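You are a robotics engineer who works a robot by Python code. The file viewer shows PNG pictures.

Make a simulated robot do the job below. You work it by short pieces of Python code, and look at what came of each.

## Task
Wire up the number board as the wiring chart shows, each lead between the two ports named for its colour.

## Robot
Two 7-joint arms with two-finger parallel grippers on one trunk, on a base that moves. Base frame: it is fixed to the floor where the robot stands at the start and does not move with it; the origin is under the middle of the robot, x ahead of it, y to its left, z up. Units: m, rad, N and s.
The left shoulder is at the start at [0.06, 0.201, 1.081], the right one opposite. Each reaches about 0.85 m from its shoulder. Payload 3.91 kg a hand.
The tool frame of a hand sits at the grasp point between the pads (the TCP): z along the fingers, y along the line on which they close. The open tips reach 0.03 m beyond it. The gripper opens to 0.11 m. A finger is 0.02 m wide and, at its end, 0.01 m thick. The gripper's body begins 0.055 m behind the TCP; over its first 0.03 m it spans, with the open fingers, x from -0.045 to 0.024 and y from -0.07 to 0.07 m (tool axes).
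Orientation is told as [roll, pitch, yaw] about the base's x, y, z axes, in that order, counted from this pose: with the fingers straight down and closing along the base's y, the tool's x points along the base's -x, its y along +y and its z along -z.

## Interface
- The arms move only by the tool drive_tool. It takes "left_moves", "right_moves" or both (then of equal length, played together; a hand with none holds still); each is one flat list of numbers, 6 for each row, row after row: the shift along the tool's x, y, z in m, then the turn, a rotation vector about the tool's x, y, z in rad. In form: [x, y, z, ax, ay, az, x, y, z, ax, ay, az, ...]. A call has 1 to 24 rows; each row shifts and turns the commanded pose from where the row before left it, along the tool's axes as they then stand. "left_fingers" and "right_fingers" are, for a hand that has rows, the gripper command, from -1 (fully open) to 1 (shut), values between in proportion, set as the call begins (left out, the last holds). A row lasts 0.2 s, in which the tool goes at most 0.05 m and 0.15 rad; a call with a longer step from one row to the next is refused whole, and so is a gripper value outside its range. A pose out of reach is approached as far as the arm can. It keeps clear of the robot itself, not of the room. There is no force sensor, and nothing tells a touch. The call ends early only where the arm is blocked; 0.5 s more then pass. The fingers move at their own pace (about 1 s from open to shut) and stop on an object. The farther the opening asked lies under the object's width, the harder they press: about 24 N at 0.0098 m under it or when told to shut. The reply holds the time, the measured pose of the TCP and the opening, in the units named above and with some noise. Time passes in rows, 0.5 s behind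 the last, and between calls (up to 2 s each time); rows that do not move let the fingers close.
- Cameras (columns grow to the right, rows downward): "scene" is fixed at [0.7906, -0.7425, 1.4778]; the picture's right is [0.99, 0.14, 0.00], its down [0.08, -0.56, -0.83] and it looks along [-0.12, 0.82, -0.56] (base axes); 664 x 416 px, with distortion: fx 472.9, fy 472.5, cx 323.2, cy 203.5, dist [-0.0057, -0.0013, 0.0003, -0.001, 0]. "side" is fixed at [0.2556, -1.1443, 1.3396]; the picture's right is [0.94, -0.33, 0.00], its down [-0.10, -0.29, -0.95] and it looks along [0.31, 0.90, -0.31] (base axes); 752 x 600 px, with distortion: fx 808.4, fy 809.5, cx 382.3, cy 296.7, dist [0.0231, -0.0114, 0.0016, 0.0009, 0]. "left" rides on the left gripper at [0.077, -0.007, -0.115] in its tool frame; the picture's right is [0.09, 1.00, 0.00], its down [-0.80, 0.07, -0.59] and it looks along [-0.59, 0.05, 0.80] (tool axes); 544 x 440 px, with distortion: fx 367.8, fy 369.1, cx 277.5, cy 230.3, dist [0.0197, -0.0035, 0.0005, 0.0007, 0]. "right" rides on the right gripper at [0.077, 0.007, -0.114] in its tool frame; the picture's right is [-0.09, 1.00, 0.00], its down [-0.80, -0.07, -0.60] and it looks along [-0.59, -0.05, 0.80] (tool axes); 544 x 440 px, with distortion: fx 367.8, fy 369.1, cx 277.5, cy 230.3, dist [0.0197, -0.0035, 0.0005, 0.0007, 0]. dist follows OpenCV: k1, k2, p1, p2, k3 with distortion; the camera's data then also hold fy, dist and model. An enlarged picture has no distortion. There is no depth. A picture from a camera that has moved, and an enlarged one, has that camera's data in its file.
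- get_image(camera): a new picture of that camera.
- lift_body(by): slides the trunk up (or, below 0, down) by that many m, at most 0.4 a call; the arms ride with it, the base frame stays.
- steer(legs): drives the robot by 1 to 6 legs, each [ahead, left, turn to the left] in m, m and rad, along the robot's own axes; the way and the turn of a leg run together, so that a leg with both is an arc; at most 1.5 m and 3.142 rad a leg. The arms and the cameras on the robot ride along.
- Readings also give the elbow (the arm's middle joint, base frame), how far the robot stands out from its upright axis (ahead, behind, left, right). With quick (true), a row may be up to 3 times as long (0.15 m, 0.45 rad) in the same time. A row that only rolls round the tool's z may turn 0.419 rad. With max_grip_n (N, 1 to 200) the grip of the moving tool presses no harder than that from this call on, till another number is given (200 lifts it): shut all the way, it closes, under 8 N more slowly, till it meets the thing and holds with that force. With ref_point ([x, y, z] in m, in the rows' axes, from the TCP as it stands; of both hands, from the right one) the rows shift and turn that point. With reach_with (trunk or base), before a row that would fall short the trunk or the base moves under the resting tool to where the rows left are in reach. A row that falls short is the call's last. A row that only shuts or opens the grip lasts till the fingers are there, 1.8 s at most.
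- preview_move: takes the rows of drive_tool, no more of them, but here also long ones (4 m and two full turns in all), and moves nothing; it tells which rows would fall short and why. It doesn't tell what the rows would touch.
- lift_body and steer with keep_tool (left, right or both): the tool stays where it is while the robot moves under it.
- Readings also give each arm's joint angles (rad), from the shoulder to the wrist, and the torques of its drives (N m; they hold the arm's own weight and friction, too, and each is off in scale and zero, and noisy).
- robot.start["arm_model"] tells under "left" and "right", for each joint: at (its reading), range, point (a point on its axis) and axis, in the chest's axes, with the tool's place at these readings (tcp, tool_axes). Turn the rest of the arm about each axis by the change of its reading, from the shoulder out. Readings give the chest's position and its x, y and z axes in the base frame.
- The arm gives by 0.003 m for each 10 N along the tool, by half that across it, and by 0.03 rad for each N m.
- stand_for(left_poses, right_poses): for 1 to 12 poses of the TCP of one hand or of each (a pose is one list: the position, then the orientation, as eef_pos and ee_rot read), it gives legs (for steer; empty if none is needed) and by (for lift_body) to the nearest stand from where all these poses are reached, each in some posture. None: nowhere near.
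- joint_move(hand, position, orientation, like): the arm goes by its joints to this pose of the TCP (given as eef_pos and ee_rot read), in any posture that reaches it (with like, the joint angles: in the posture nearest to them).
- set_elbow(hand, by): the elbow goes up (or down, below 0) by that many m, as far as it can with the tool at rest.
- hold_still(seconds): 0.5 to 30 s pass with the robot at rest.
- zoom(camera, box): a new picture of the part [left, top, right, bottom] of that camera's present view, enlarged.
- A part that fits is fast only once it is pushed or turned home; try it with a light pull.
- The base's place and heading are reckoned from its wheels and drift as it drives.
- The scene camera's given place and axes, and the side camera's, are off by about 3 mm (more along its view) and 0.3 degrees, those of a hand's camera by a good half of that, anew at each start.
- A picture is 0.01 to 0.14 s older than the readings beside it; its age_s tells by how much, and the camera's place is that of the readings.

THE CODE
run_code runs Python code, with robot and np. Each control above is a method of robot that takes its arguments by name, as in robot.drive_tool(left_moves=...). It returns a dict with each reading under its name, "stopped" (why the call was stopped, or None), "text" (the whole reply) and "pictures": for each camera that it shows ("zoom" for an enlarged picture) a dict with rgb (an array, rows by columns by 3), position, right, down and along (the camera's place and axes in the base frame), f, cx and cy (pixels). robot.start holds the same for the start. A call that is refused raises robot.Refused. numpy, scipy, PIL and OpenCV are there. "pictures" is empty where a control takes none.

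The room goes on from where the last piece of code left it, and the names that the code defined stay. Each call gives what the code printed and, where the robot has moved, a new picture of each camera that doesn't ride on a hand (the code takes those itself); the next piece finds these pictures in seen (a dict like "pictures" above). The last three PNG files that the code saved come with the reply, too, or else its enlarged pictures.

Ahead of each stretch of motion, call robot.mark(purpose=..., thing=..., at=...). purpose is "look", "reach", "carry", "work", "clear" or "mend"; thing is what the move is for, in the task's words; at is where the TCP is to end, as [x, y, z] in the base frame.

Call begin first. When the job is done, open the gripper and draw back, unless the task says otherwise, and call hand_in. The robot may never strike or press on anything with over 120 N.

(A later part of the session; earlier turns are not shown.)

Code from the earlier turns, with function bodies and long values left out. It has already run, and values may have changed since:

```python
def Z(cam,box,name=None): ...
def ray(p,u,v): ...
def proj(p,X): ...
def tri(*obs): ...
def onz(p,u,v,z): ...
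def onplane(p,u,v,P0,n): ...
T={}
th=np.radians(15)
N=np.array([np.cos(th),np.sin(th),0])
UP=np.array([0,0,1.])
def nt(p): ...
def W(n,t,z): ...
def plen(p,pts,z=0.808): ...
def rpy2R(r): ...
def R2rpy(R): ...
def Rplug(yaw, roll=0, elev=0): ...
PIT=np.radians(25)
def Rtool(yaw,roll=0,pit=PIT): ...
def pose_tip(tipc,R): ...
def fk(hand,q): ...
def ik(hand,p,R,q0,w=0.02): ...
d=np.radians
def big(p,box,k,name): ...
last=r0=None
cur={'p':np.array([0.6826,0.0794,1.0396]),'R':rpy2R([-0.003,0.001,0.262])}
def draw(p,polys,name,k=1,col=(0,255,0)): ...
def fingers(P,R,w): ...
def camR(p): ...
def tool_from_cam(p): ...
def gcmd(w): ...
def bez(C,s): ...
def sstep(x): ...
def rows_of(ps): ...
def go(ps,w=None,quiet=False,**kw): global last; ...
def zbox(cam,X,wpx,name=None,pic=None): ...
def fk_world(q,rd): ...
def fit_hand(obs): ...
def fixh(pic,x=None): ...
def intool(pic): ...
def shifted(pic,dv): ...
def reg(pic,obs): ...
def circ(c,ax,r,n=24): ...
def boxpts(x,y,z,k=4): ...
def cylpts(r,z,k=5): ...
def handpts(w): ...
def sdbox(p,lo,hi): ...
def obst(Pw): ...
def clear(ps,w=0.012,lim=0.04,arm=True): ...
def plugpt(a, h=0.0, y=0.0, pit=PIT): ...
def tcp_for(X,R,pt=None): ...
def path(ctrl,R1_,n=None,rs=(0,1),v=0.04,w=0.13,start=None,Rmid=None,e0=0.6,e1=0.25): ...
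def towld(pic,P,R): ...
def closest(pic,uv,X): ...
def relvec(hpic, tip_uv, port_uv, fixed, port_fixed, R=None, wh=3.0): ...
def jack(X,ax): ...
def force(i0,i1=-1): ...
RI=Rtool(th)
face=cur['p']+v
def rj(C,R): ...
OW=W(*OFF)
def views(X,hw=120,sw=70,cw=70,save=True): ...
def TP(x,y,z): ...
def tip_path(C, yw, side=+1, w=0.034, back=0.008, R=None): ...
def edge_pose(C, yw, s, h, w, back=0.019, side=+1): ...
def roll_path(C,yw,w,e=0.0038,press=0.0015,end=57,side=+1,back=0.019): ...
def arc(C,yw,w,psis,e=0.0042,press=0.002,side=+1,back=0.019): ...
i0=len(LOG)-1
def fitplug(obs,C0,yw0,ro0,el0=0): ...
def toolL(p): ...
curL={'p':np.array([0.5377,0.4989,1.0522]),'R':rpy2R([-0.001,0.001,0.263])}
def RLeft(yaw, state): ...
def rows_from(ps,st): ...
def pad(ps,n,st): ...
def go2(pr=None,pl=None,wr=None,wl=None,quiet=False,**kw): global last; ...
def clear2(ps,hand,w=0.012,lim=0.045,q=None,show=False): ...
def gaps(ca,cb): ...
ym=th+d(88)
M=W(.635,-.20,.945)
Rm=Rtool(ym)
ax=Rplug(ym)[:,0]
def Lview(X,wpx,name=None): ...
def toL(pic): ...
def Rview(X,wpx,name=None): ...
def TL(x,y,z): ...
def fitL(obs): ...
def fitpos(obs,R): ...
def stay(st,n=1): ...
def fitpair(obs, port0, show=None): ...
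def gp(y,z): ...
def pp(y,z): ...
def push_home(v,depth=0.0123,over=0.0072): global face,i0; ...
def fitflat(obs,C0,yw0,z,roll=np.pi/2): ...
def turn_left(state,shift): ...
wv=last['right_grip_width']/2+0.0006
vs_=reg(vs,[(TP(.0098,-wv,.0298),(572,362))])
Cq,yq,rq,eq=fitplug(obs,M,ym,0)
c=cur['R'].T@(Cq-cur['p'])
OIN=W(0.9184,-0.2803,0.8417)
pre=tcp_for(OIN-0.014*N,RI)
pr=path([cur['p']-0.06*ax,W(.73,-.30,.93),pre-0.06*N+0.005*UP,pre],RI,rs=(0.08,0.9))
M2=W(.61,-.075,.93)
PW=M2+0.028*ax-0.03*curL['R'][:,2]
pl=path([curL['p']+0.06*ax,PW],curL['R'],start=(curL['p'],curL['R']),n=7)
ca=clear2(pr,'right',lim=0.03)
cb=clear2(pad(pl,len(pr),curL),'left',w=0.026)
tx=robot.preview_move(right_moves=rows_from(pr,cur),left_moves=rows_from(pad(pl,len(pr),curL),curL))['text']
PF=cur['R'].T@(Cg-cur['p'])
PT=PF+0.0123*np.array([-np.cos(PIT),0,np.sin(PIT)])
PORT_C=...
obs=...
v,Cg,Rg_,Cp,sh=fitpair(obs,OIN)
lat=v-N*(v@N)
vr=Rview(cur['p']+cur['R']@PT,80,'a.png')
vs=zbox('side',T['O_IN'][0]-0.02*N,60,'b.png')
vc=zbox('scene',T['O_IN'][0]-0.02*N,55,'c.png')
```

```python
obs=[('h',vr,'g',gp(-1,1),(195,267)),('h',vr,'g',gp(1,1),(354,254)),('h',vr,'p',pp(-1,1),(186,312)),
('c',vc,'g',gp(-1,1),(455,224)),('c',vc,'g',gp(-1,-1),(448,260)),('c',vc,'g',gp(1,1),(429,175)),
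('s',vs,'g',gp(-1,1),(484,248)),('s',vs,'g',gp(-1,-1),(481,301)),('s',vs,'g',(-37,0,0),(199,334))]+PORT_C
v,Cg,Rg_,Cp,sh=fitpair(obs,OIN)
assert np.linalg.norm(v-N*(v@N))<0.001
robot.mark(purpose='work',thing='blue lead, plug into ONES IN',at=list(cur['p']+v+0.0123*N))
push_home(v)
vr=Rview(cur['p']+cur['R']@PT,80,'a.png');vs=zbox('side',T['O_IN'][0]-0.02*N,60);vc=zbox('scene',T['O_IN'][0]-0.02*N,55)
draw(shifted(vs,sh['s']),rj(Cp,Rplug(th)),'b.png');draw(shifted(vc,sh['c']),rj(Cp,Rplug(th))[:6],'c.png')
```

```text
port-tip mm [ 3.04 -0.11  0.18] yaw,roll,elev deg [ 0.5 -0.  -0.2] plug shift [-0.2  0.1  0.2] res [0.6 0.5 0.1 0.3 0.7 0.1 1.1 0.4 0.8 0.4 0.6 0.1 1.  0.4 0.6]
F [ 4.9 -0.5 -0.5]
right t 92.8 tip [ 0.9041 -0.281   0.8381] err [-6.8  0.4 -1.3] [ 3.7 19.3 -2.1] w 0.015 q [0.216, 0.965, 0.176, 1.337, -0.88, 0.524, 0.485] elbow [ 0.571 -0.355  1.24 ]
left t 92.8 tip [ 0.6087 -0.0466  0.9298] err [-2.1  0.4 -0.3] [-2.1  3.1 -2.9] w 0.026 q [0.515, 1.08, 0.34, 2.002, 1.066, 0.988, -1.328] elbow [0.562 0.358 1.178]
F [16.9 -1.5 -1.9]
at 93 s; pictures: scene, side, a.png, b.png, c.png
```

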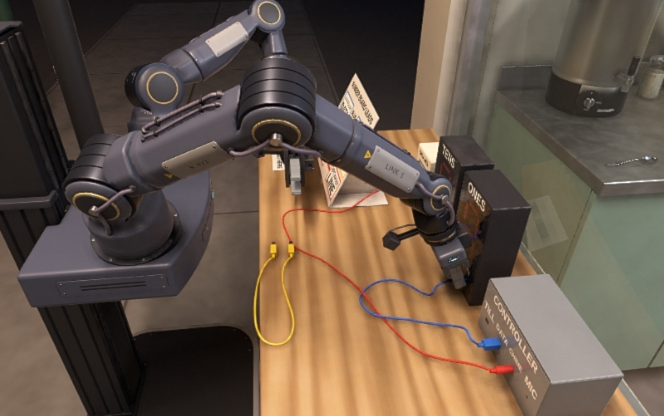

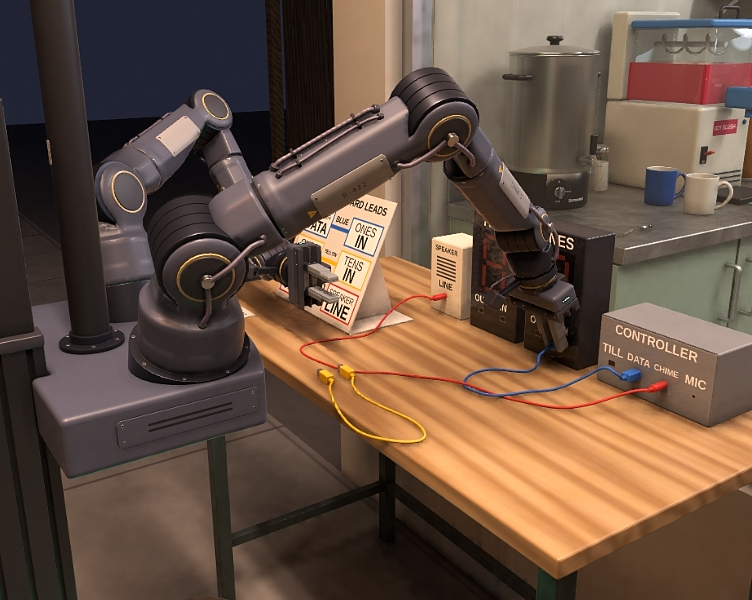

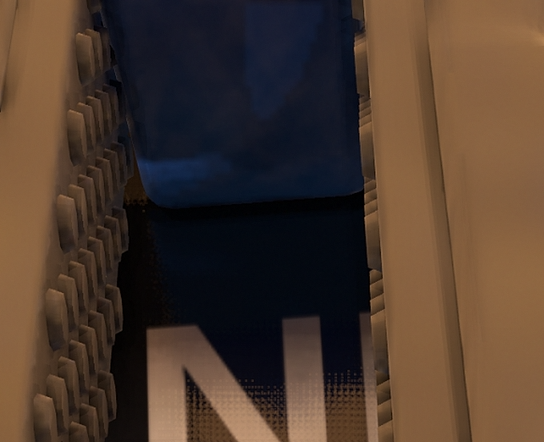

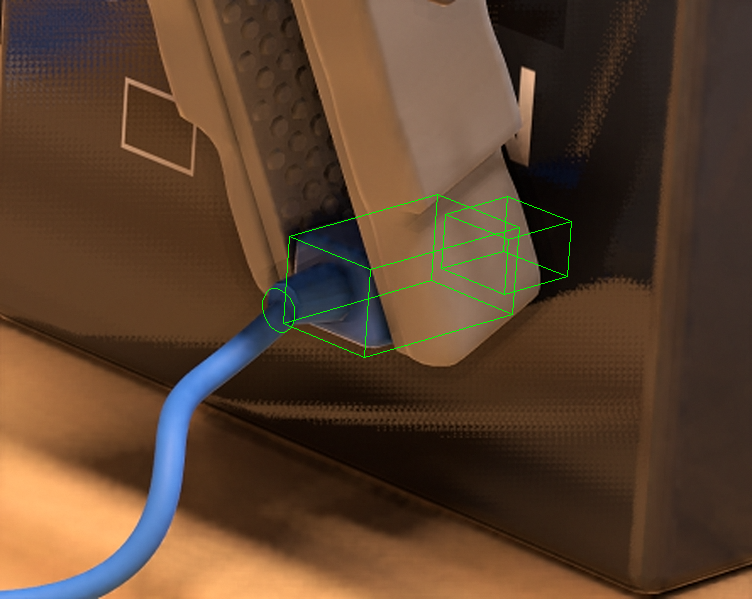

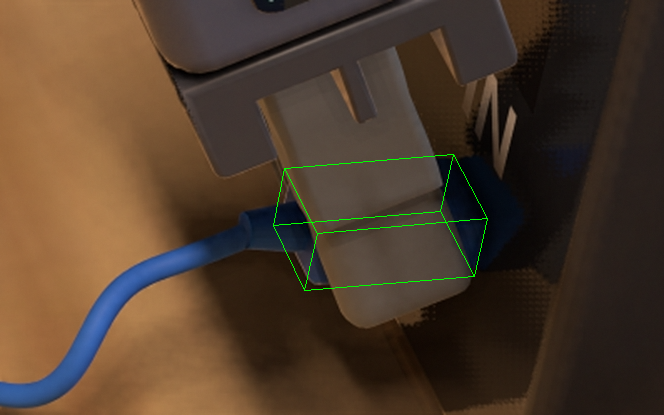

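```python
go2(path([face+0.0098*N],RI,n=3));print(force(i0))
vc=zbox('scene',T['O_IN'][0]-0.02*N,55);draw(shifted(vc,sh['c']),rj(Cp,Rplug(th))[:6],'a.png')
print('O_IN cmd',nt(face+RI@PT))
sy=Z('side',[308,352,368,400],'b.png');cy=Z('scene',[255,228,315,266],'c.png')
```

```text
right t 93.7 tip [ 0.9044 -0.2826  0.8376] err [ 2.6 -1.3 -2. ] [ 3.6  0.3 -1.1] w 0.015 q [0.208, 0.953, 0.155, 1.365, -0.895, 0.482, 0.513] elbow [ 0.574 -0.353  1.245]
left t 93.7 tip [ 0.6098 -0.0477  0.9282] err [-1.1 -0.7 -1.9] [-2.   5.1 -2.9] w 0.026 q [0.515, 1.082, 0.34, 2.002, 1.065, 0.986, -1.328] elbow [0.561 0.362 1.182]
[-5.1 -0.7  3.3]
O_IN cmd [ 0.9187 -0.2813  0.8419]
at 94 s; pictures: scene, side, a.png, b.png, c.png
```

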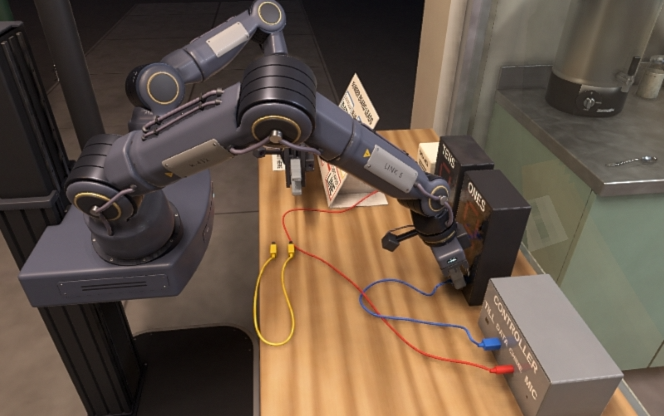

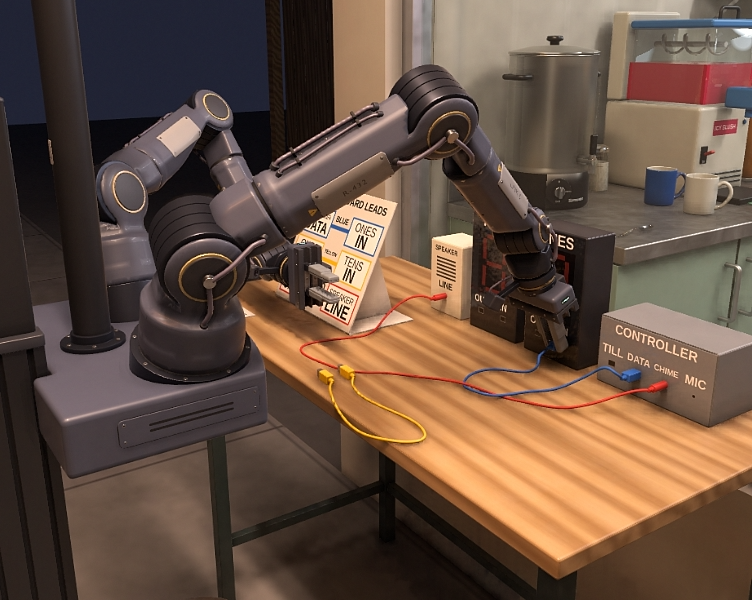

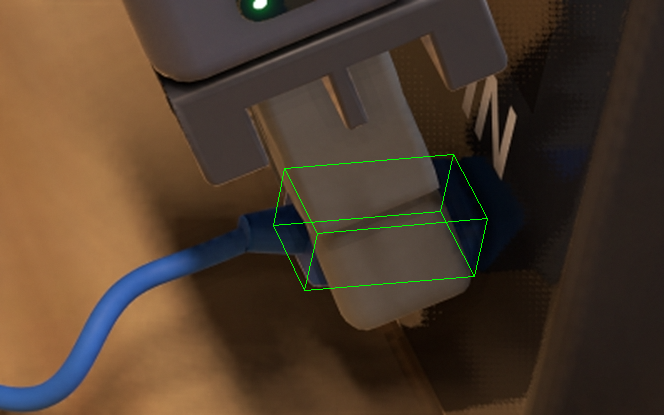

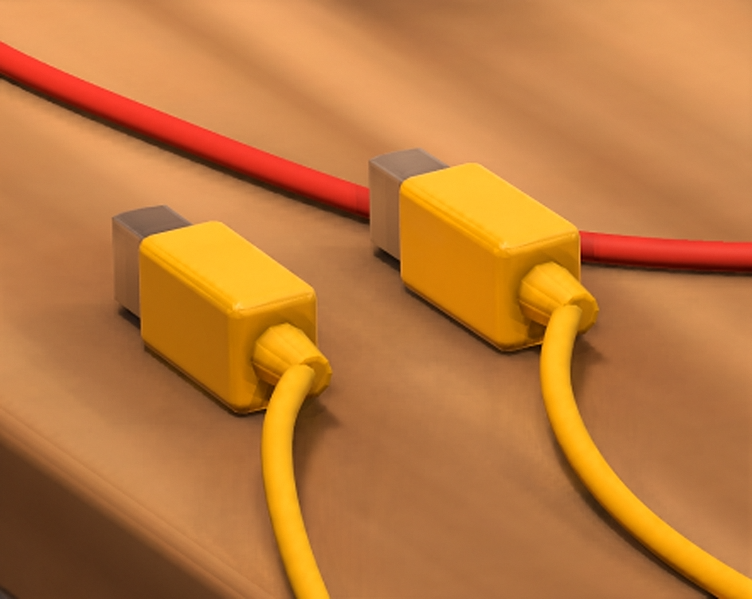

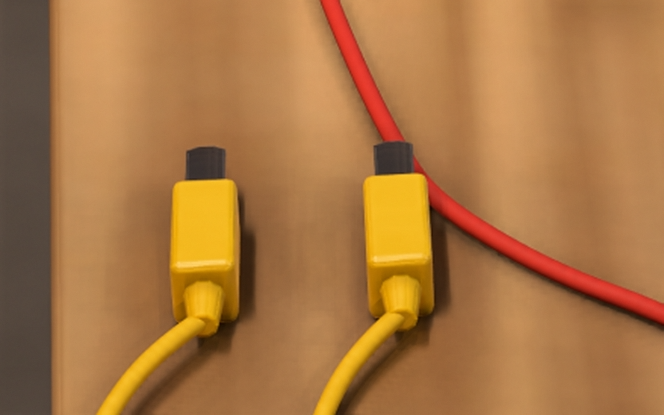

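```python
def yfit(o):
    C,y,r,e=fitplug(o,W(.59,-.1,.812),th+d(88),np.pi/2);return C+W(-0.0058,0.0044,-0.003),y
Y2,yw2=yfit([(sy,(-37,0,0),(579,313)),(cy,(-37,0,0),(402,318)),(sy,(-27.6,7.1,-5.9),(502,253)),(sy,(-27.6,7.1,5.9),(578,230)),(cy,(-27.6,7.1,-5.9),(367,263)),(cy,(-27.6,7.1,5.9),(431,261)),(sy,(11.1,5.75,-4),(370,162)),(sy,(11.1,5.75,4),(421,149)),(cy,(11.1,5.75,-4),(374,144)),(cy,(11.1,5.75,4),(413,143))])
Y1,yw1=yfit([(sy,(-37,0,0),(311,376)),(cy,(-37,0,0),(202,324)),(sy,(-27.6,7.1,-5.9),(235,311)),(sy,(-27.6,7.1,5.9),(314,289)),(cy,(-27.6,7.1,-5.9),(173,270)),(cy,(-27.6,7.1,5.9),(237,267)),(sy,(11.1,5.75,-4),(112,218)),(sy,(11.1,5.75,4),(165,205)),(cy,(11.1,5.75,-4),(186,149)),(cy,(11.1,5.75,4),(225,148))])
print(nt(Y2),nt(Y1))
C=Y2.copy();C[2]=0.8095;yw=yw2;Rp=Rplug(yw);Ry=Rtool(yw);PF0=plugpt(0.0148,0.0015)
Pg=C-Ry@PF0;Ph=Pg-0.025*Ry[:,2]
p1=path([cur['p']-0.07*RI[:,2],W(.70,-.26,.93),Ph-0.07*Ry[:,2],Ph],Ry,rs=(0.13,0.85),e0=0.35,e1=0.2)
print(len(p1));ca=clear2(p1,'right',w=0.028,lim=0.04);cb=clear2(stay(curL),'left',w=0.026);print(gaps(ca,cb*len(ca)))
robot.mark(purpose='clear',thing='blue lead, plug in ONES IN',at=list(cur['p']))
go2(stay(cur),wr=0.028,quiet=True)
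robot.mark(purpose='reach',thing='yellow lead, plug for ONES OUT',at=list(Pg))
go2(p1)
V=views(C-0.012*Rp[:,0],140,55,60)
```

```text
C [ 0.5955 -0.1048  0.812 ] yaw 88.2 roll 89.2 elev -0.2 res [1.11 0.72 0.71 1.16 0.88 1.54 0.79 0.89 0.68 0.92]
C [ 0.5572 -0.102   0.8119] yaw 87.5 roll 90.5 elev 0.0 res [0.99 0.54 0.83 1.35 1.27 1.6  0.63 0.83 0.67 0.73]
[ 0.5897 -0.1004  0.809 ] [ 0.5514 -0.0976  0.8089]
18
right {('finger', 'ones'): (0.0168, 0), ('finger', 'table'): (0.0244, 17), ('body', 'ones'): (0.021, 0)} q end [ 0.57  0.8   0.65  2.24 -1.06  0.41 -0.6 ] max step 0.15 elbow [ 0.51 -0.44  1.26]
left {} q end [ 0.52  1.07  0.34  2.    1.06  0.99 -1.32] max step 0.01 elbow [0.56 0.36 1.18]
[0.226, 0.217, 0.221, 0.208, 0.197, 0.188, 0.177, 0.164, 0.155, 0.148, 0.144, 0.136, 0.125, 0.116, 0.105, 0.09, 0.08, 0.075]
right t 98.6 tip [ 0.5882 -0.1248  0.8278] err [-0.5  1.  -2.8] [-2.   8.2 -3.1] w 0.028 q [0.562, 0.81, 0.642, 2.229, -1.066, 0.419, -0.597] elbow [ 0.511 -0.439  1.254]
left t 98.6 tip [ 0.6099 -0.0477  0.929 ] err [-1.  -0.7 -1.1] [-2.   5.1 -2.9] w 0.026 q [0.515, 1.08, 0.34, 2.002, 1.066, 0.988, -1.328] elbow [0.562 0.36  1.181]
at 99 s; pictures: scene, side, a.png, b.png, c.png
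```

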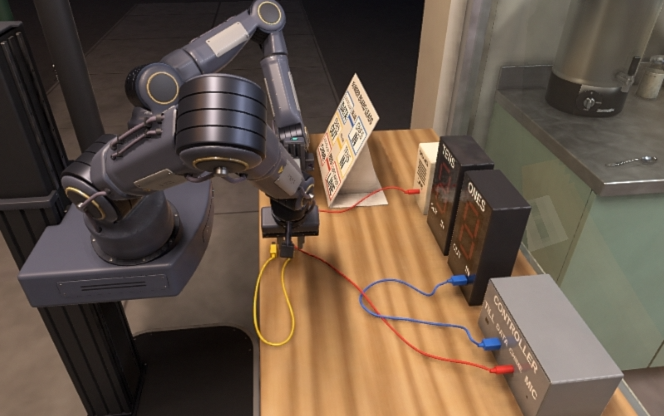

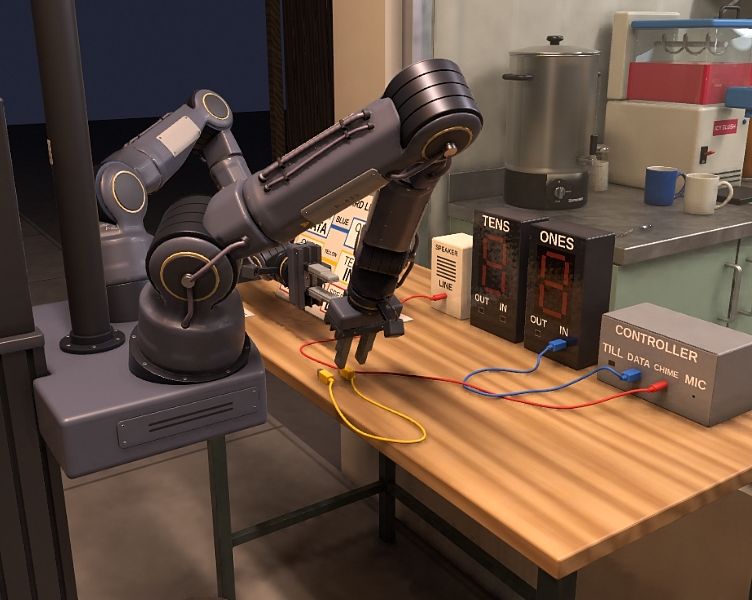

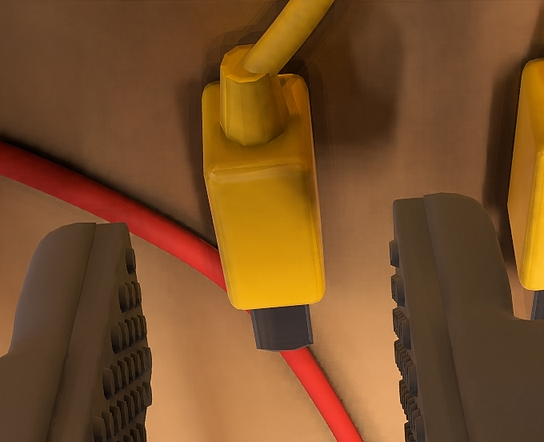

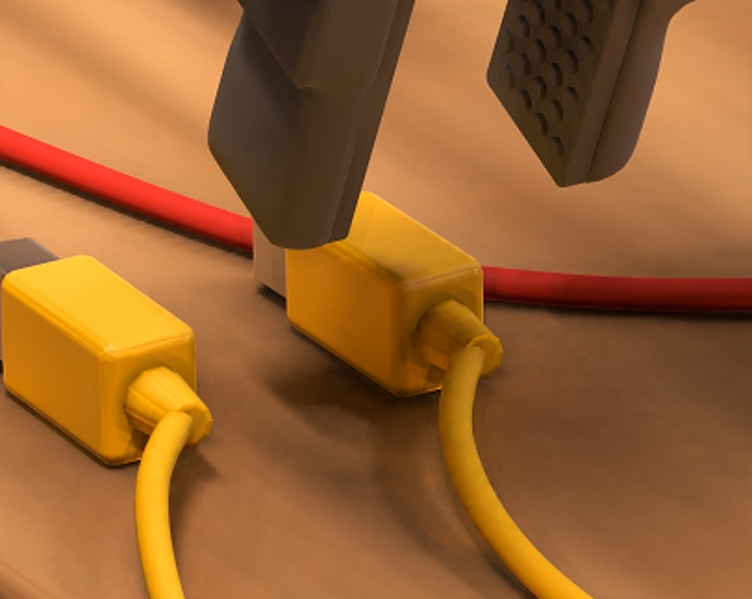

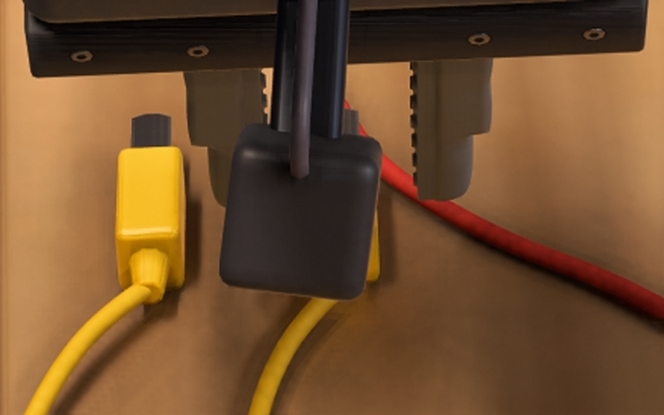

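```python
wv=last['right_grip_width']/2+0.0006
sr_=reg(V[1],[(TP(.0098,-wv,.0298),(561,187)),(TP(-.0098,-wv,.0298),(486,77)),(TP(.0098,wv,.0298),(347,238))]);cr_=reg(V[2],[(TP(.0098,-wv,.0298),(419,200))])
print(nt(cr_['position']-V[2]['position']),nt(sr_['position']-V[1]['position']))
dc=cr_['position']-V[2]['position']
C,yw,ro,el=fitplug([(V[0],(-37,0,0),(243,62)),(V[0],(11.1,5.75,4),(257,348)),(V[0],(11.1,5.75,-4),(313,343)),(V[0],(-27.6,7.1,5.9),(207,175)),(V[0],(-27.6,7.1,-5.9),(312,165)),(sr_,(-37,0,0),(481,357)),(sr_,(-27.6,7.1,-5.9),(403,287)),(sr_,(-27.6,7.1,5.9),(480,265)),(shifted(cy,dc),(-37,0,0),(402,318)),(shifted(cy,dc),(11.1,5.75,-4),(374,144))],C,yw,np.pi/2)
F=fingers(cur['p'],cur['R'],2*wv);Rq=Rplug(yw,ro,el)
draw(V[0],rj(C,Rq)+F,'a.png');draw(sr_,rj(C,Rq)+F,'b.png')
```

```text
[-0.0065  0.0005  0.0002] [-0.0051  0.0017 -0.003 ]
C [ 0.5896 -0.1032  0.81  ] yaw 88.5 roll 89.9 elev -0.1 res [0.63 0.19 0.31 0.19 0.31 0.12 0.58 0.38 0.56 0.48]
at 99 s; pictures: a.png, b.png
```

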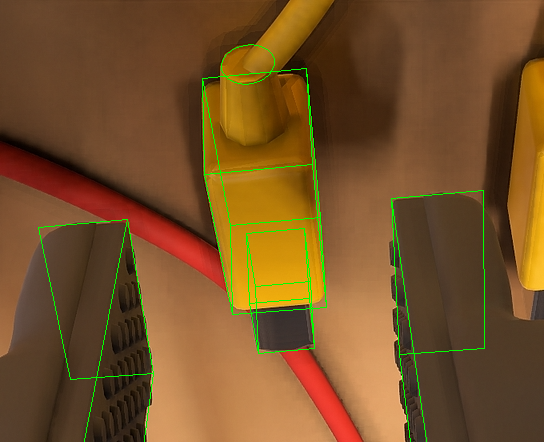

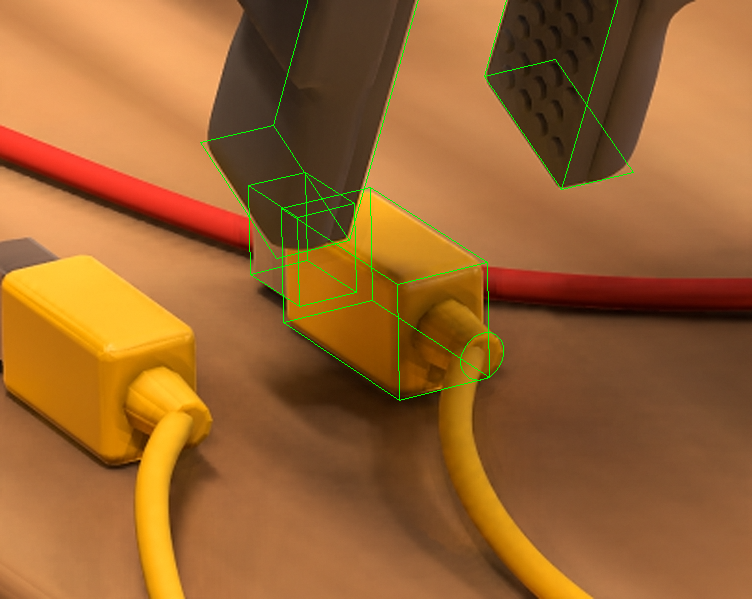

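```python
Rp=Rplug(yw);Ry=Rtool(yw);Pg=C-Ry@PF0
go2(path([Pg],Ry,n=3),quiet=True);go2(stay(cur),wr=0)
assert 0.011<last['right_grip_width']<0.0135
vr=Rview(C-0.01*Rp[:,0],110,'t.png')
PF=PF0.copy();M=M2.copy();Pm=M-Rm@PF
pr=path([Pg+0.07*UP,Pm-0.025*ax-0.005*UP,Pm],Rm,n=6)
ca=clear2(pr,'right');print(gaps(ca,cb*len(ca)))
robot.mark(purpose='carry',thing='yellow lead, plug to the left hand for a quarter turn',at=list(Pm))
go2(pr)
vl=Lview(M+0.015*ax,130,'a.png');vr=Rview(M+0.0*ax,130,'b.png');vs=zbox('side',M+0.012*ax-OW,70,'c.png')
```

```text
right t 100.2 tip [ 0.5886 -0.1184  0.8079] err [-0.6 -0.3 -0.6] [-4.4 -1.7 -1. ] w 0.012 q [0.485, 0.857, 0.539, 2.217, -1.162, 0.346, -0.52] elbow [ 0.528 -0.421  1.25 ]
left t 100.2 tip [ 0.6099 -0.0476  0.929 ] err [-1.  -0.6 -1.1] [-2.   5.1 -2.9] w 0.026 q [0.515, 1.08, 0.34, 2.002, 1.066, 0.988, -1.328] elbow [0.562 0.36  1.181]
right {('finger', 'table'): (0.0228, 0)} q end [ 0.56  0.66  0.96  2.14 -0.75  0.69 -0.65] max step 0.1 elbow [ 0.48 -0.43  1.29]
[0.067, 0.066, 0.064, 0.055, 0.046, 0.035]
right t 101.8 tip [ 0.6104 -0.0907  0.9257] err [ 0.9 -0.9 -2.8] [ 1.7 -0.1 -0.7] w 0.012 q [0.569, 0.665, 0.955, 2.142, -0.756, 0.681, -0.658] elbow [ 0.478 -0.432  1.293]
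left t 101.8 tip [ 0.6099 -0.0476  0.929 ] err [-1.  -0.6 -1.1] [-2.   5.1 -2.9] w 0.026 q [0.515, 1.079, 0.342, 2.004, 1.066, 0.988, -1.326] elbow [0.563 0.363 1.18 ]
at 102 s; pictures: scene, side, a.png, b.png, c.png
```

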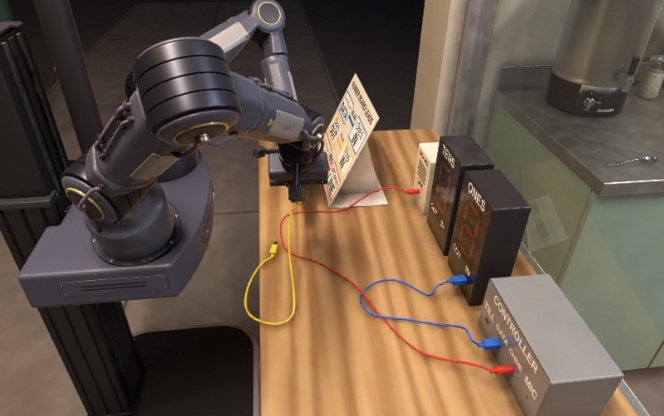

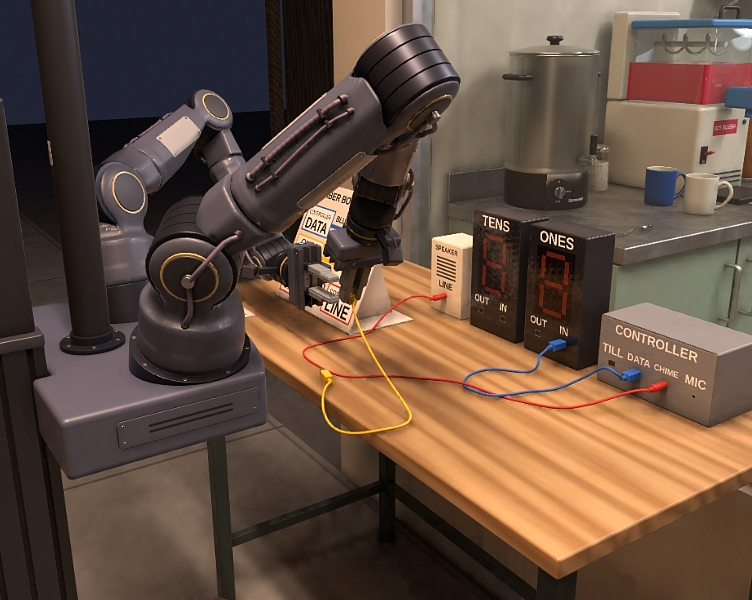

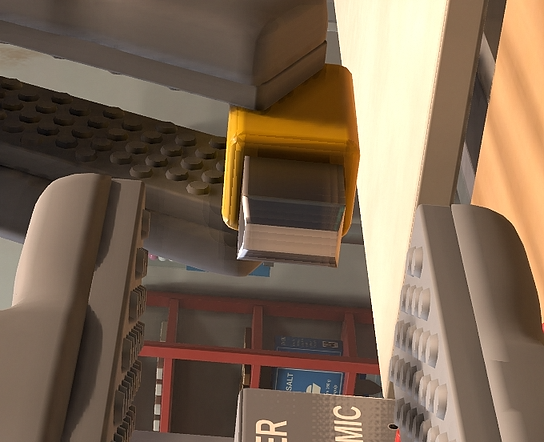

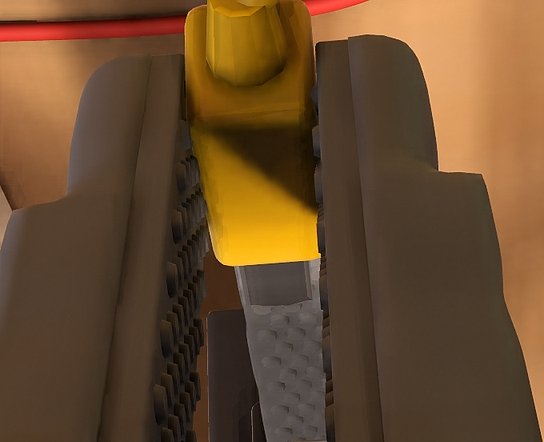

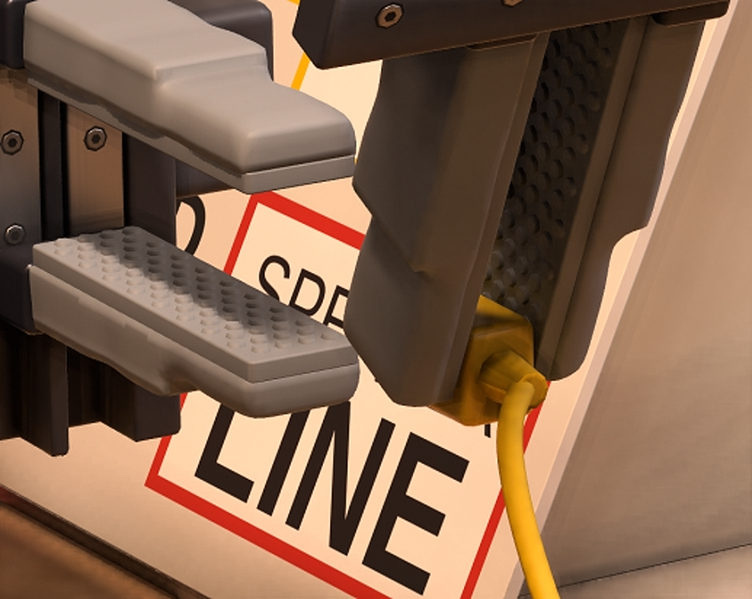

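```python
wl=last['left_grip_width']/2+0.0006
sl_=reg(vs,[(TL(.0098,wl,.0298),(250,365)),(TL(-.0098,wl,.0298),(356,348)),(TL(.0098,-wl,.0298),(248,194)),(TL(-.0098,-wl,.0298),(354,177))]);print(nt(sl_['position']-vs['position']))
Rq=Rplug(ym,np.pi/2)
CL=fitpos([(vl,(0,5.75,-4),(245,155)),(vl,(0,-5.75,-4),(343,163)),(vl,(11.1,5.75,4),(237,259)),(vl,(11.1,-5.75,4),(336,268)),(sl_,(-37,0,0),(528,390)),(sl_,(-37,0,0),(528,390))],Rq)
c=curL['R'].T@(CL-curL['p']);print((c*1e3).round(1),nt(CL),nt(M))
draw(vl,rj(CL,Rq)+fingers(curL['p'],curL['R'],2*wl),'t.png')
assert abs(c[0])<0.003 and abs(c[1])<0.003 and abs(c[2]-0.058)<0.004
tgt=curL['p']+curL['R']@(c-np.array([0,0,0.0324]))
robot.mark(purpose='reach',thing='yellow lead, metal tip of the plug',at=list(tgt))
go2(pl=path([tgt],curL['R'],start=(curL['p'],curL['R']),n=3),quiet=True)
go2(pl=stay(curL),wl=0)
vl=Lview(M+0.005*ax,130,'a.png');vr=Rview(M+0.005*ax,130,'b.png');vs=zbox('side',M+0.005*ax-OW,70,'c.png')
```

```text
[-0.0034  0.001  -0.0029]
res mm [0.13, 0.26, 0.08, 0.03, 0.19, 0.19]
[-2.9  2.3 58.1] [ 0.6129 -0.0752  0.9277] [ 0.61  -0.075  0.93 ]
right t 103.5 tip [ 0.6102 -0.0907  0.9259] err [ 0.7 -1.1 -2.7] [ 5.6 -1.1  1.9] w 0.012 q [0.571, 0.665, 0.956, 2.142, -0.756, 0.679, -0.66] elbow [ 0.477 -0.432  1.289]
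left t 103.5 tip [ 0.6116 -0.0731  0.9265] err [-1.3 -0.3 -1.2] [-0.   5.  -2.9] w 0.0107 q [0.476, 1.124, 0.377, 1.993, 1.117, 0.93, -1.351] elbow [0.572 0.352 1.173]
at 104 s; pictures: scene, side, a.png, b.png, c.png
```

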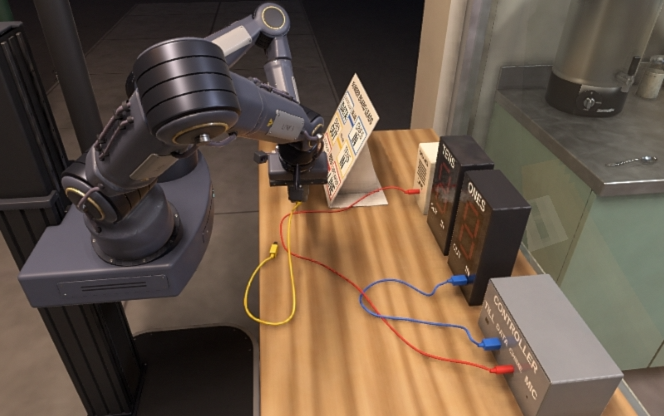

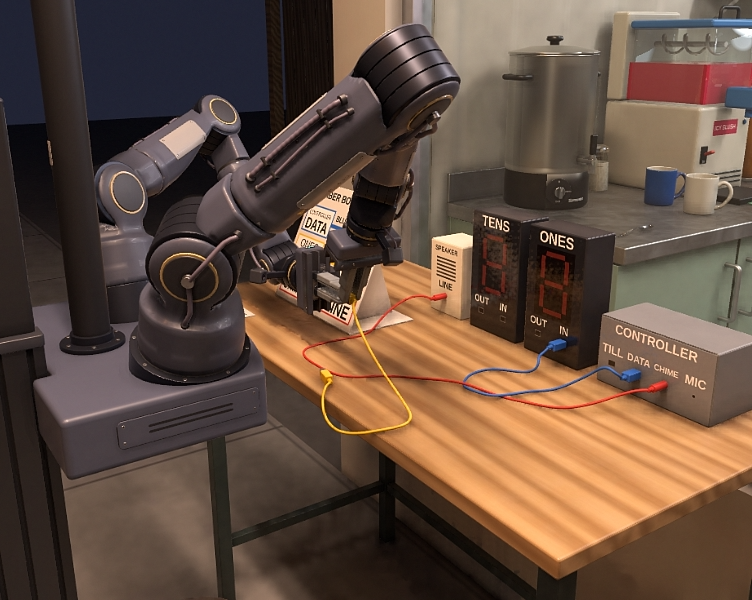

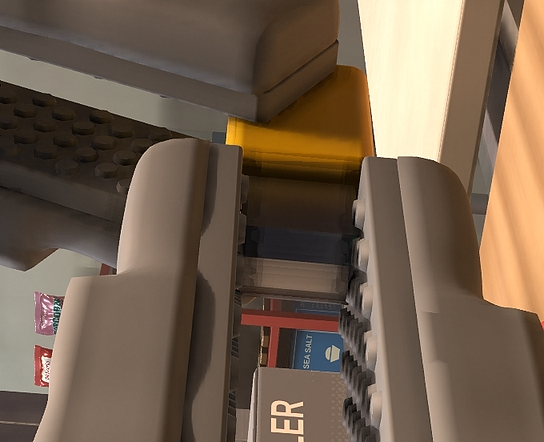

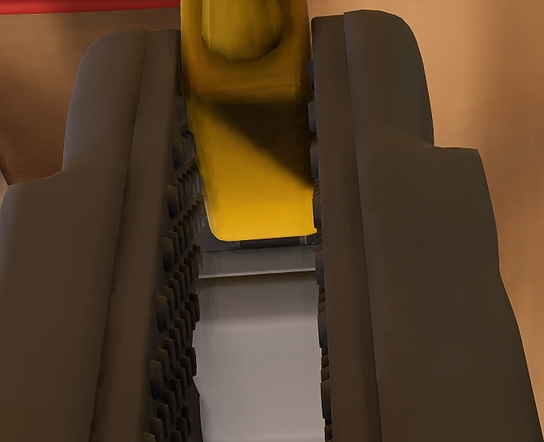

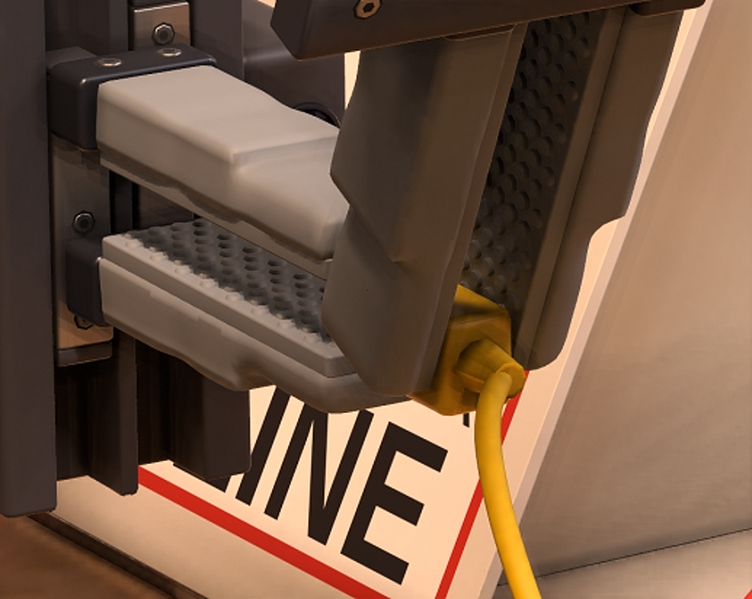

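```python
robot.mark(purpose='work',thing='yellow lead, turn the plug a quarter to suit the port',at=list(curL['p']))
turn_left(1,-0.0015*UP)
vl=Lview(M+0.005*ax,130,'a.png');vr=Rview(M-0.01*ax,130,'b.png');vs=zbox('side',M+0.005*ax-OW,70,'c.png')
```

```text
right t 105.8 tip [ 0.6108 -0.0903  0.9266] err [ 1.3 -0.4 -0.4] [-3.3  0.1 -0.7] w 0.0271 q [0.555, 0.665, 0.948, 2.14, -0.761, 0.682, -0.648] elbow [ 0.478 -0.429  1.29 ]
left t 105.8 tip [ 0.6118 -0.0729  0.9267] err [-1.2 -0.1 -0.9] [ 2.4  1.3 -1.7] w 0.0107 q [0.305, 1.075, 0.182, 1.995, 1.255, 1.086, 0.147] elbow [0.584 0.307 1.199]
at 106 s; pictures: scene, side, a.png, b.png, c.png
```

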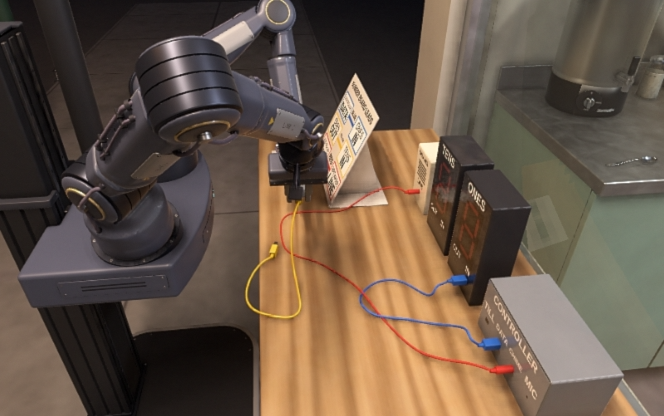

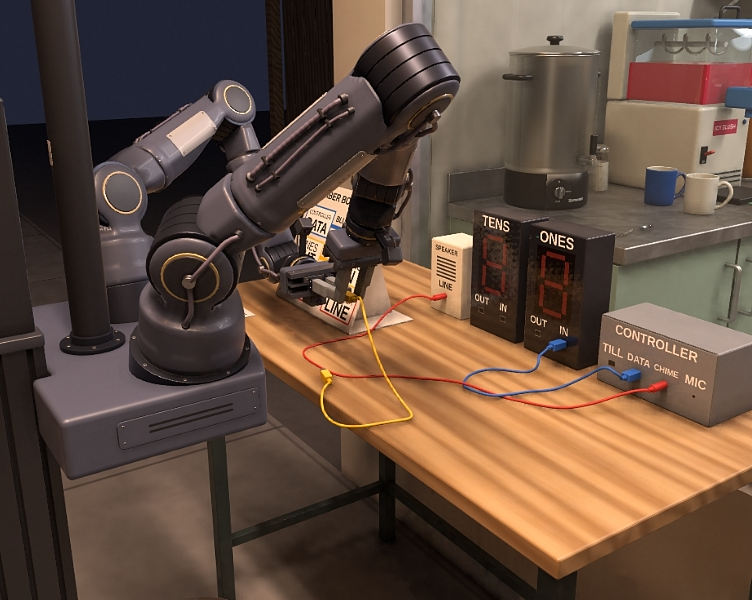

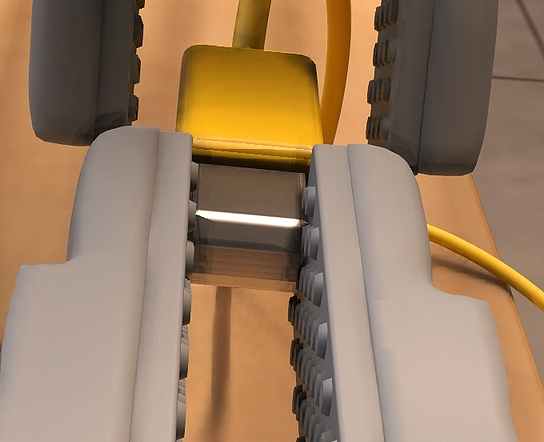

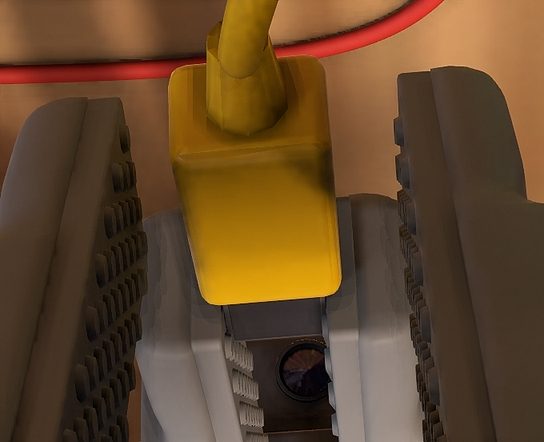

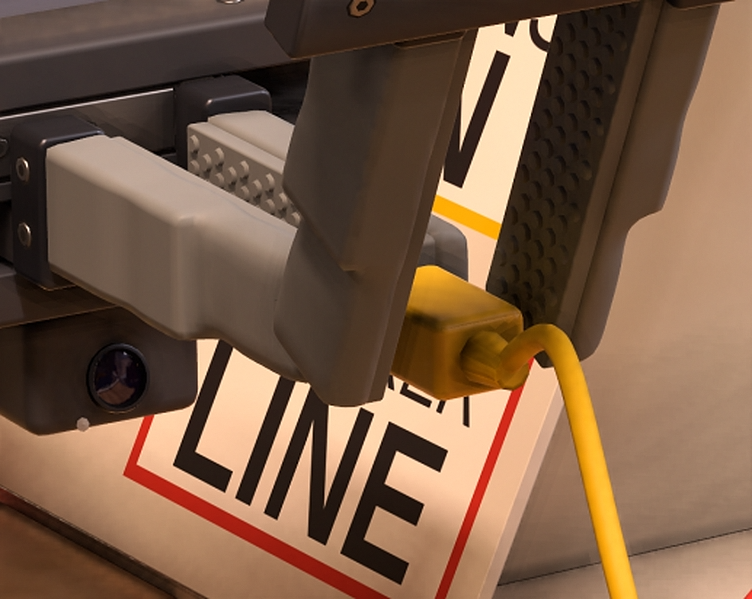

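```python
wv=last['right_grip_width']/2+0.0006
vs_=reg(vs,[(TP(.0098,-wv,.0298),(541,367)),(TP(.0098,wv,.0298),(382,399))]);print(nt(vs_['position']-vs['position']))
obs=[(vr,(-37,0,0),(237,42)),(vr,(-27.6,-7.1,5.9),(171,162)),(vr,(-27.6,7.1,5.9),(331,148)),(vr,(-.4,-7.1,5.9),(204,304)),(vr,(-.4,7.1,5.9),(340,293)),(vr,(-27.6,-7.1,-5.9),(171,72)),(vr,(-27.6,7.1,-5.9),(323,59)),(vs_,(-37,0,0),(511,370)),(vs_,(-27.6,7.1,-5.9),(441,398))]
Cq,yq,rq,eq=fitplug(obs,M,ym,0);c=cur['R'].T@(Cq-cur['p'])
a_,h_=-c[0]*np.cos(PIT)+(c[2]-.03)*np.sin(PIT),-c[0]*np.sin(PIT)-(c[2]-.03)*np.cos(PIT);print(c,'a,h',a_,h_)
draw(vs_,rj(Cq,Rplug(yq,rq,eq))+fingers(cur['p'],cur['R'],2*wv),'a.png')
```

```text
[-0.0057  0.002  -0.0039]
C [ 0.6111 -0.0753  0.9286] yaw 87.5 roll -0.9 elev -0.8 res [0.2  0.61 0.68 0.62 0.56 0.69 0.88 0.34 0.13]
[-0.0139 -0.0011  0.0347] a,h 0.014568609294275257 0.0015534567860511312
at 106 s; pictures: a.png
```

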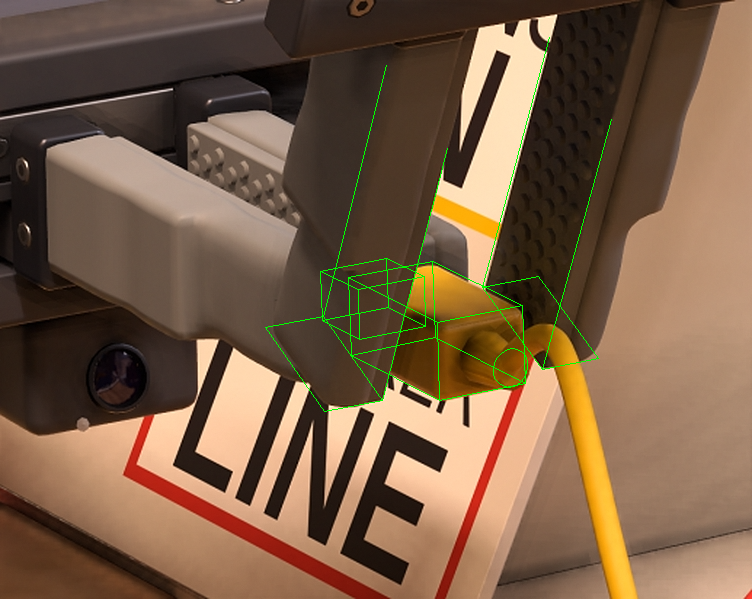

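```python
robot.mark(purpose='reach',thing='yellow lead, plug for ONES OUT',at=list(cur['p']))
go2(pr=stay(cur),wr=0,quiet=True);print(last['right_grip_width'])
assert 0.0135<last['right_grip_width']<0.0165
robot.mark(purpose='clear',thing='yellow lead, metal tip of the plug',at=list(curL['p']))
go2(pl=stay(curL),wl=0.026,quiet=True)
PF=c*np.array([1,0,1]);PT=PF+0.0123*np.array([-np.cos(PIT),0,np.sin(PIT)])
OOUT=W(0.9187,-0.2215,0.8419);pre=tcp_for(OOUT-0.013*N,RI)
pr=path([cur['p']-0.07*ax,W(.72,-.225,.93),pre-0.06*N+0.005*UP,pre],RI,rs=(0.08,0.9))
pl=path([curL['p']+0.026*ax],curL['R'],start=(curL['p'],curL['R']),n=3)
print(len(pr));ca=clear2(pr,'right',lim=0.03);cb=clear2(pad(pl,len(pr),curL),'left',w=0.026);print(gaps(ca,cb))
tx=robot.preview_move(right_moves=rows_from(pr,cur),left_moves=rows_from(pad(pl,len(pr),curL),curL))['text'];print(tx)
assert 'every row' in tx and min(gaps(ca,cb))>0.025
robot.mark(purpose='carry',thing='yellow lead, plug to ONES OUT',at=list(pre))
go2(pr,pl)
vr=Rview(cur['p']+cur['R']@PT+0.004*N,80,'a.png');vs=zbox('side',T['O_OUT'][0]-0.02*N,60,'b.png');vc=zbox('scene',T['O_OUT'][0]-0.02*N,55,'c.png')
```

```text
0.015
16
right {('finger', 'ones'): (0.0294, 15)} q end [ 0.03  0.92  0.06  1.49 -0.97  0.44  0.75] max step 0.17 elbow [ 0.57 -0.31  1.27]
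left {} q end [0.35 1.04 0.15 1.99 1.19 1.14 0.18] max step 0.02 elbow [0.58 0.32 1.21]
[0.042, 0.07, 0.091, 0.103, 0.116, 0.12, 0.12, 0.123, 0.131, 0.137, 0.142, 0.149, 0.159, 0.151, 0.156, 0.161]
every row is in reach
right t 111.5 tip [ 0.8788 -0.2238  0.8397] err [ 0.1 -2.2 -0.6] [ 0.   2.3 -2.8] w 0.015 q [0.028, 0.927, 0.042, 1.489, -0.951, 0.431, 0.735] elbow [ 0.573 -0.311  1.268]
left t 111.5 tip [ 0.6136 -0.0473  0.9266] err [-0.1 -0.5 -1. ] [ 2.8 -0.4 -5.7] w 0.0258 q [0.344, 1.044, 0.148, 1.99, 1.192, 1.136, 0.173] elbow [0.578 0.319 1.208]
at 112 s; pictures: scene, side, a.png, b.png, c.png
```

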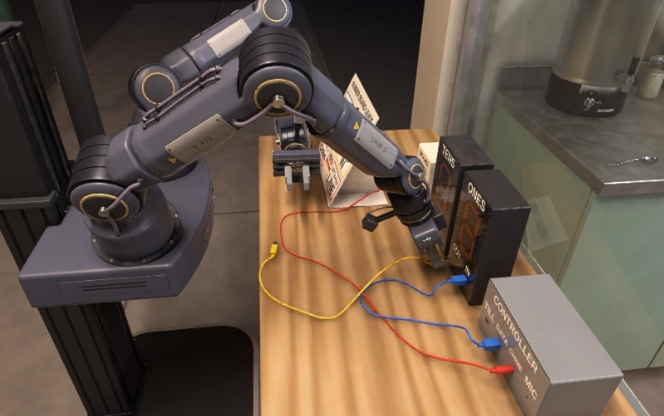

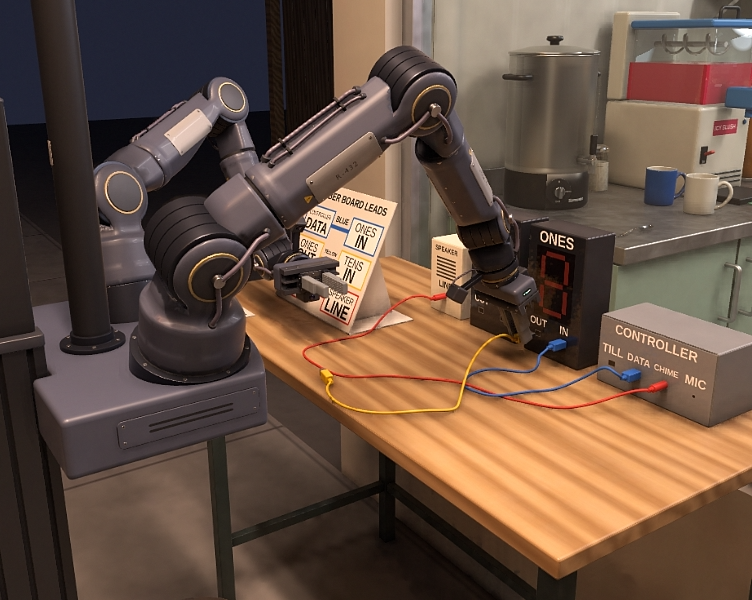

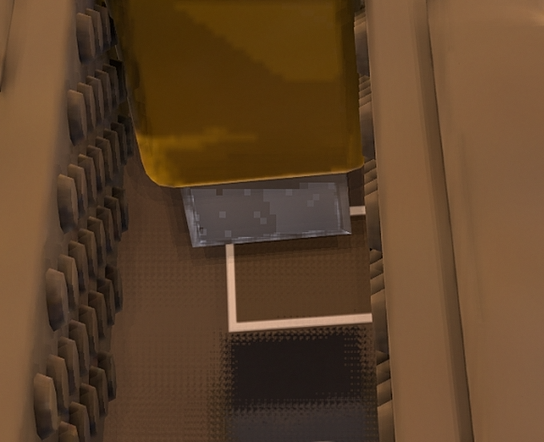

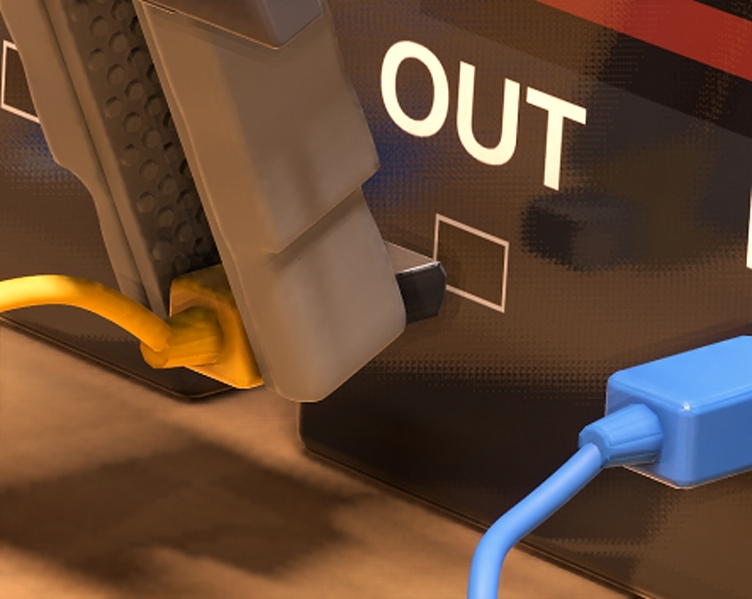

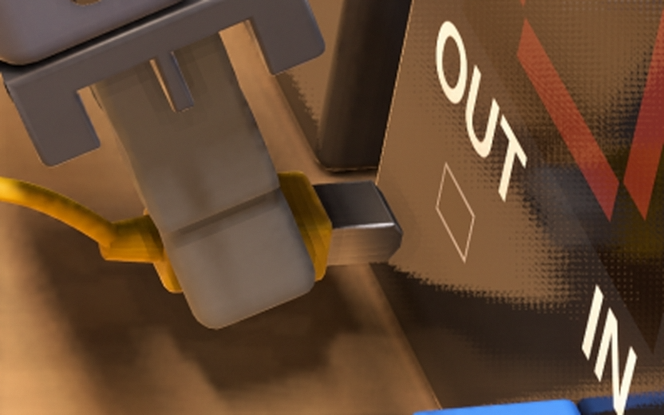

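```python
PORT_C=[('c',vc,'p',pp(1,1),(446,163)),('c',vc,'p',pp(-1,1),(475,217)),('c',vc,'p',pp(-1,-1),(465,263)),('c',vc,'p',pp(1,-1),(436,208)),('s',vs,'p',pp(1,1),(436,213)),('s',vs,'p',pp(-1,1),(509,242)),('s',vs,'p',pp(-1,-1),(504,313))]
obs=[('h',vr,'g',gp(-1,1),(192,247)),('h',vr,'g',gp(1,1),(351,234)),('h',vr,'p',pp(-1,1),(229,332)),
('c',vc,'g',gp(-1,1),(395,225)),('c',vc,'g',gp(-1,-1),(389,261)),('c',vc,'g',gp(1,1),(372,180)),
('s',vs,'g',gp(-1,1),(440,262)),('s',vs,'g',gp(-1,-1),(437,316)),('s',vs,'g',(-37,0,0),(154,350))]+PORT_C
v,Cg,Rg_,Cp,sh=fitpair(obs,OOUT)
PF=cur['R'].T@(Cg-cur['p']);PT=PF+0.0123*np.array([-np.cos(PIT),0,np.sin(PIT)])
vp=OOUT-(cur['p']+cur['R']@PT);print('predicted',nt(vp)*1e3)
vb=0.55*v+0.45*vp
assert np.linalg.norm(v-N*(v@N))<0.004
go2(path([cur['p']+vb-0.008*N,cur['p']+vb-0.002*N],RI,n=3))
vr=Rview(cur['p']+cur['R']@PT,80,'a.png');vs=zbox('side',T['O_OUT'][0]-0.02*N,60,'b.png');vc=zbox('scene',T['O_OUT'][0]-0.02*N,55,'c.png')
```

```text
port-tip mm [13.07  2.44 -1.66] yaw,roll,elev deg [ 0.2 -0.1  0.6] plug shift [-0.   0.   0.6] res [0.7 0.6 0.3 0.1 0.4 0.4 0.1 0.2 0.2 0.4 0.8 0.3 0.7 0.9 0.5 0.5]
predicted [13.0191 -0.0011 -0.572 ]
right t 112.6 tip [ 0.89   -0.222   0.8369] err [ 0.2 -1.8 -2.2] [-1.8  5.3 -2.6] w 0.015 q [0.035, 0.953, 0.061, 1.44, -0.934, 0.457, 0.709] elbow [ 0.581 -0.308  1.263]
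left t 112.6 tip [ 0.6138 -0.0473  0.9266] err [-0.1 -0.5 -1. ] [ 2.8 -0.4 -0.7] w 0.0258 q [0.344, 1.044, 0.148, 1.99, 1.192, 1.136, 0.173] elbow [0.578 0.319 1.208]
at 113 s; pictures: scene, side, a.png, b.png, c.png
```

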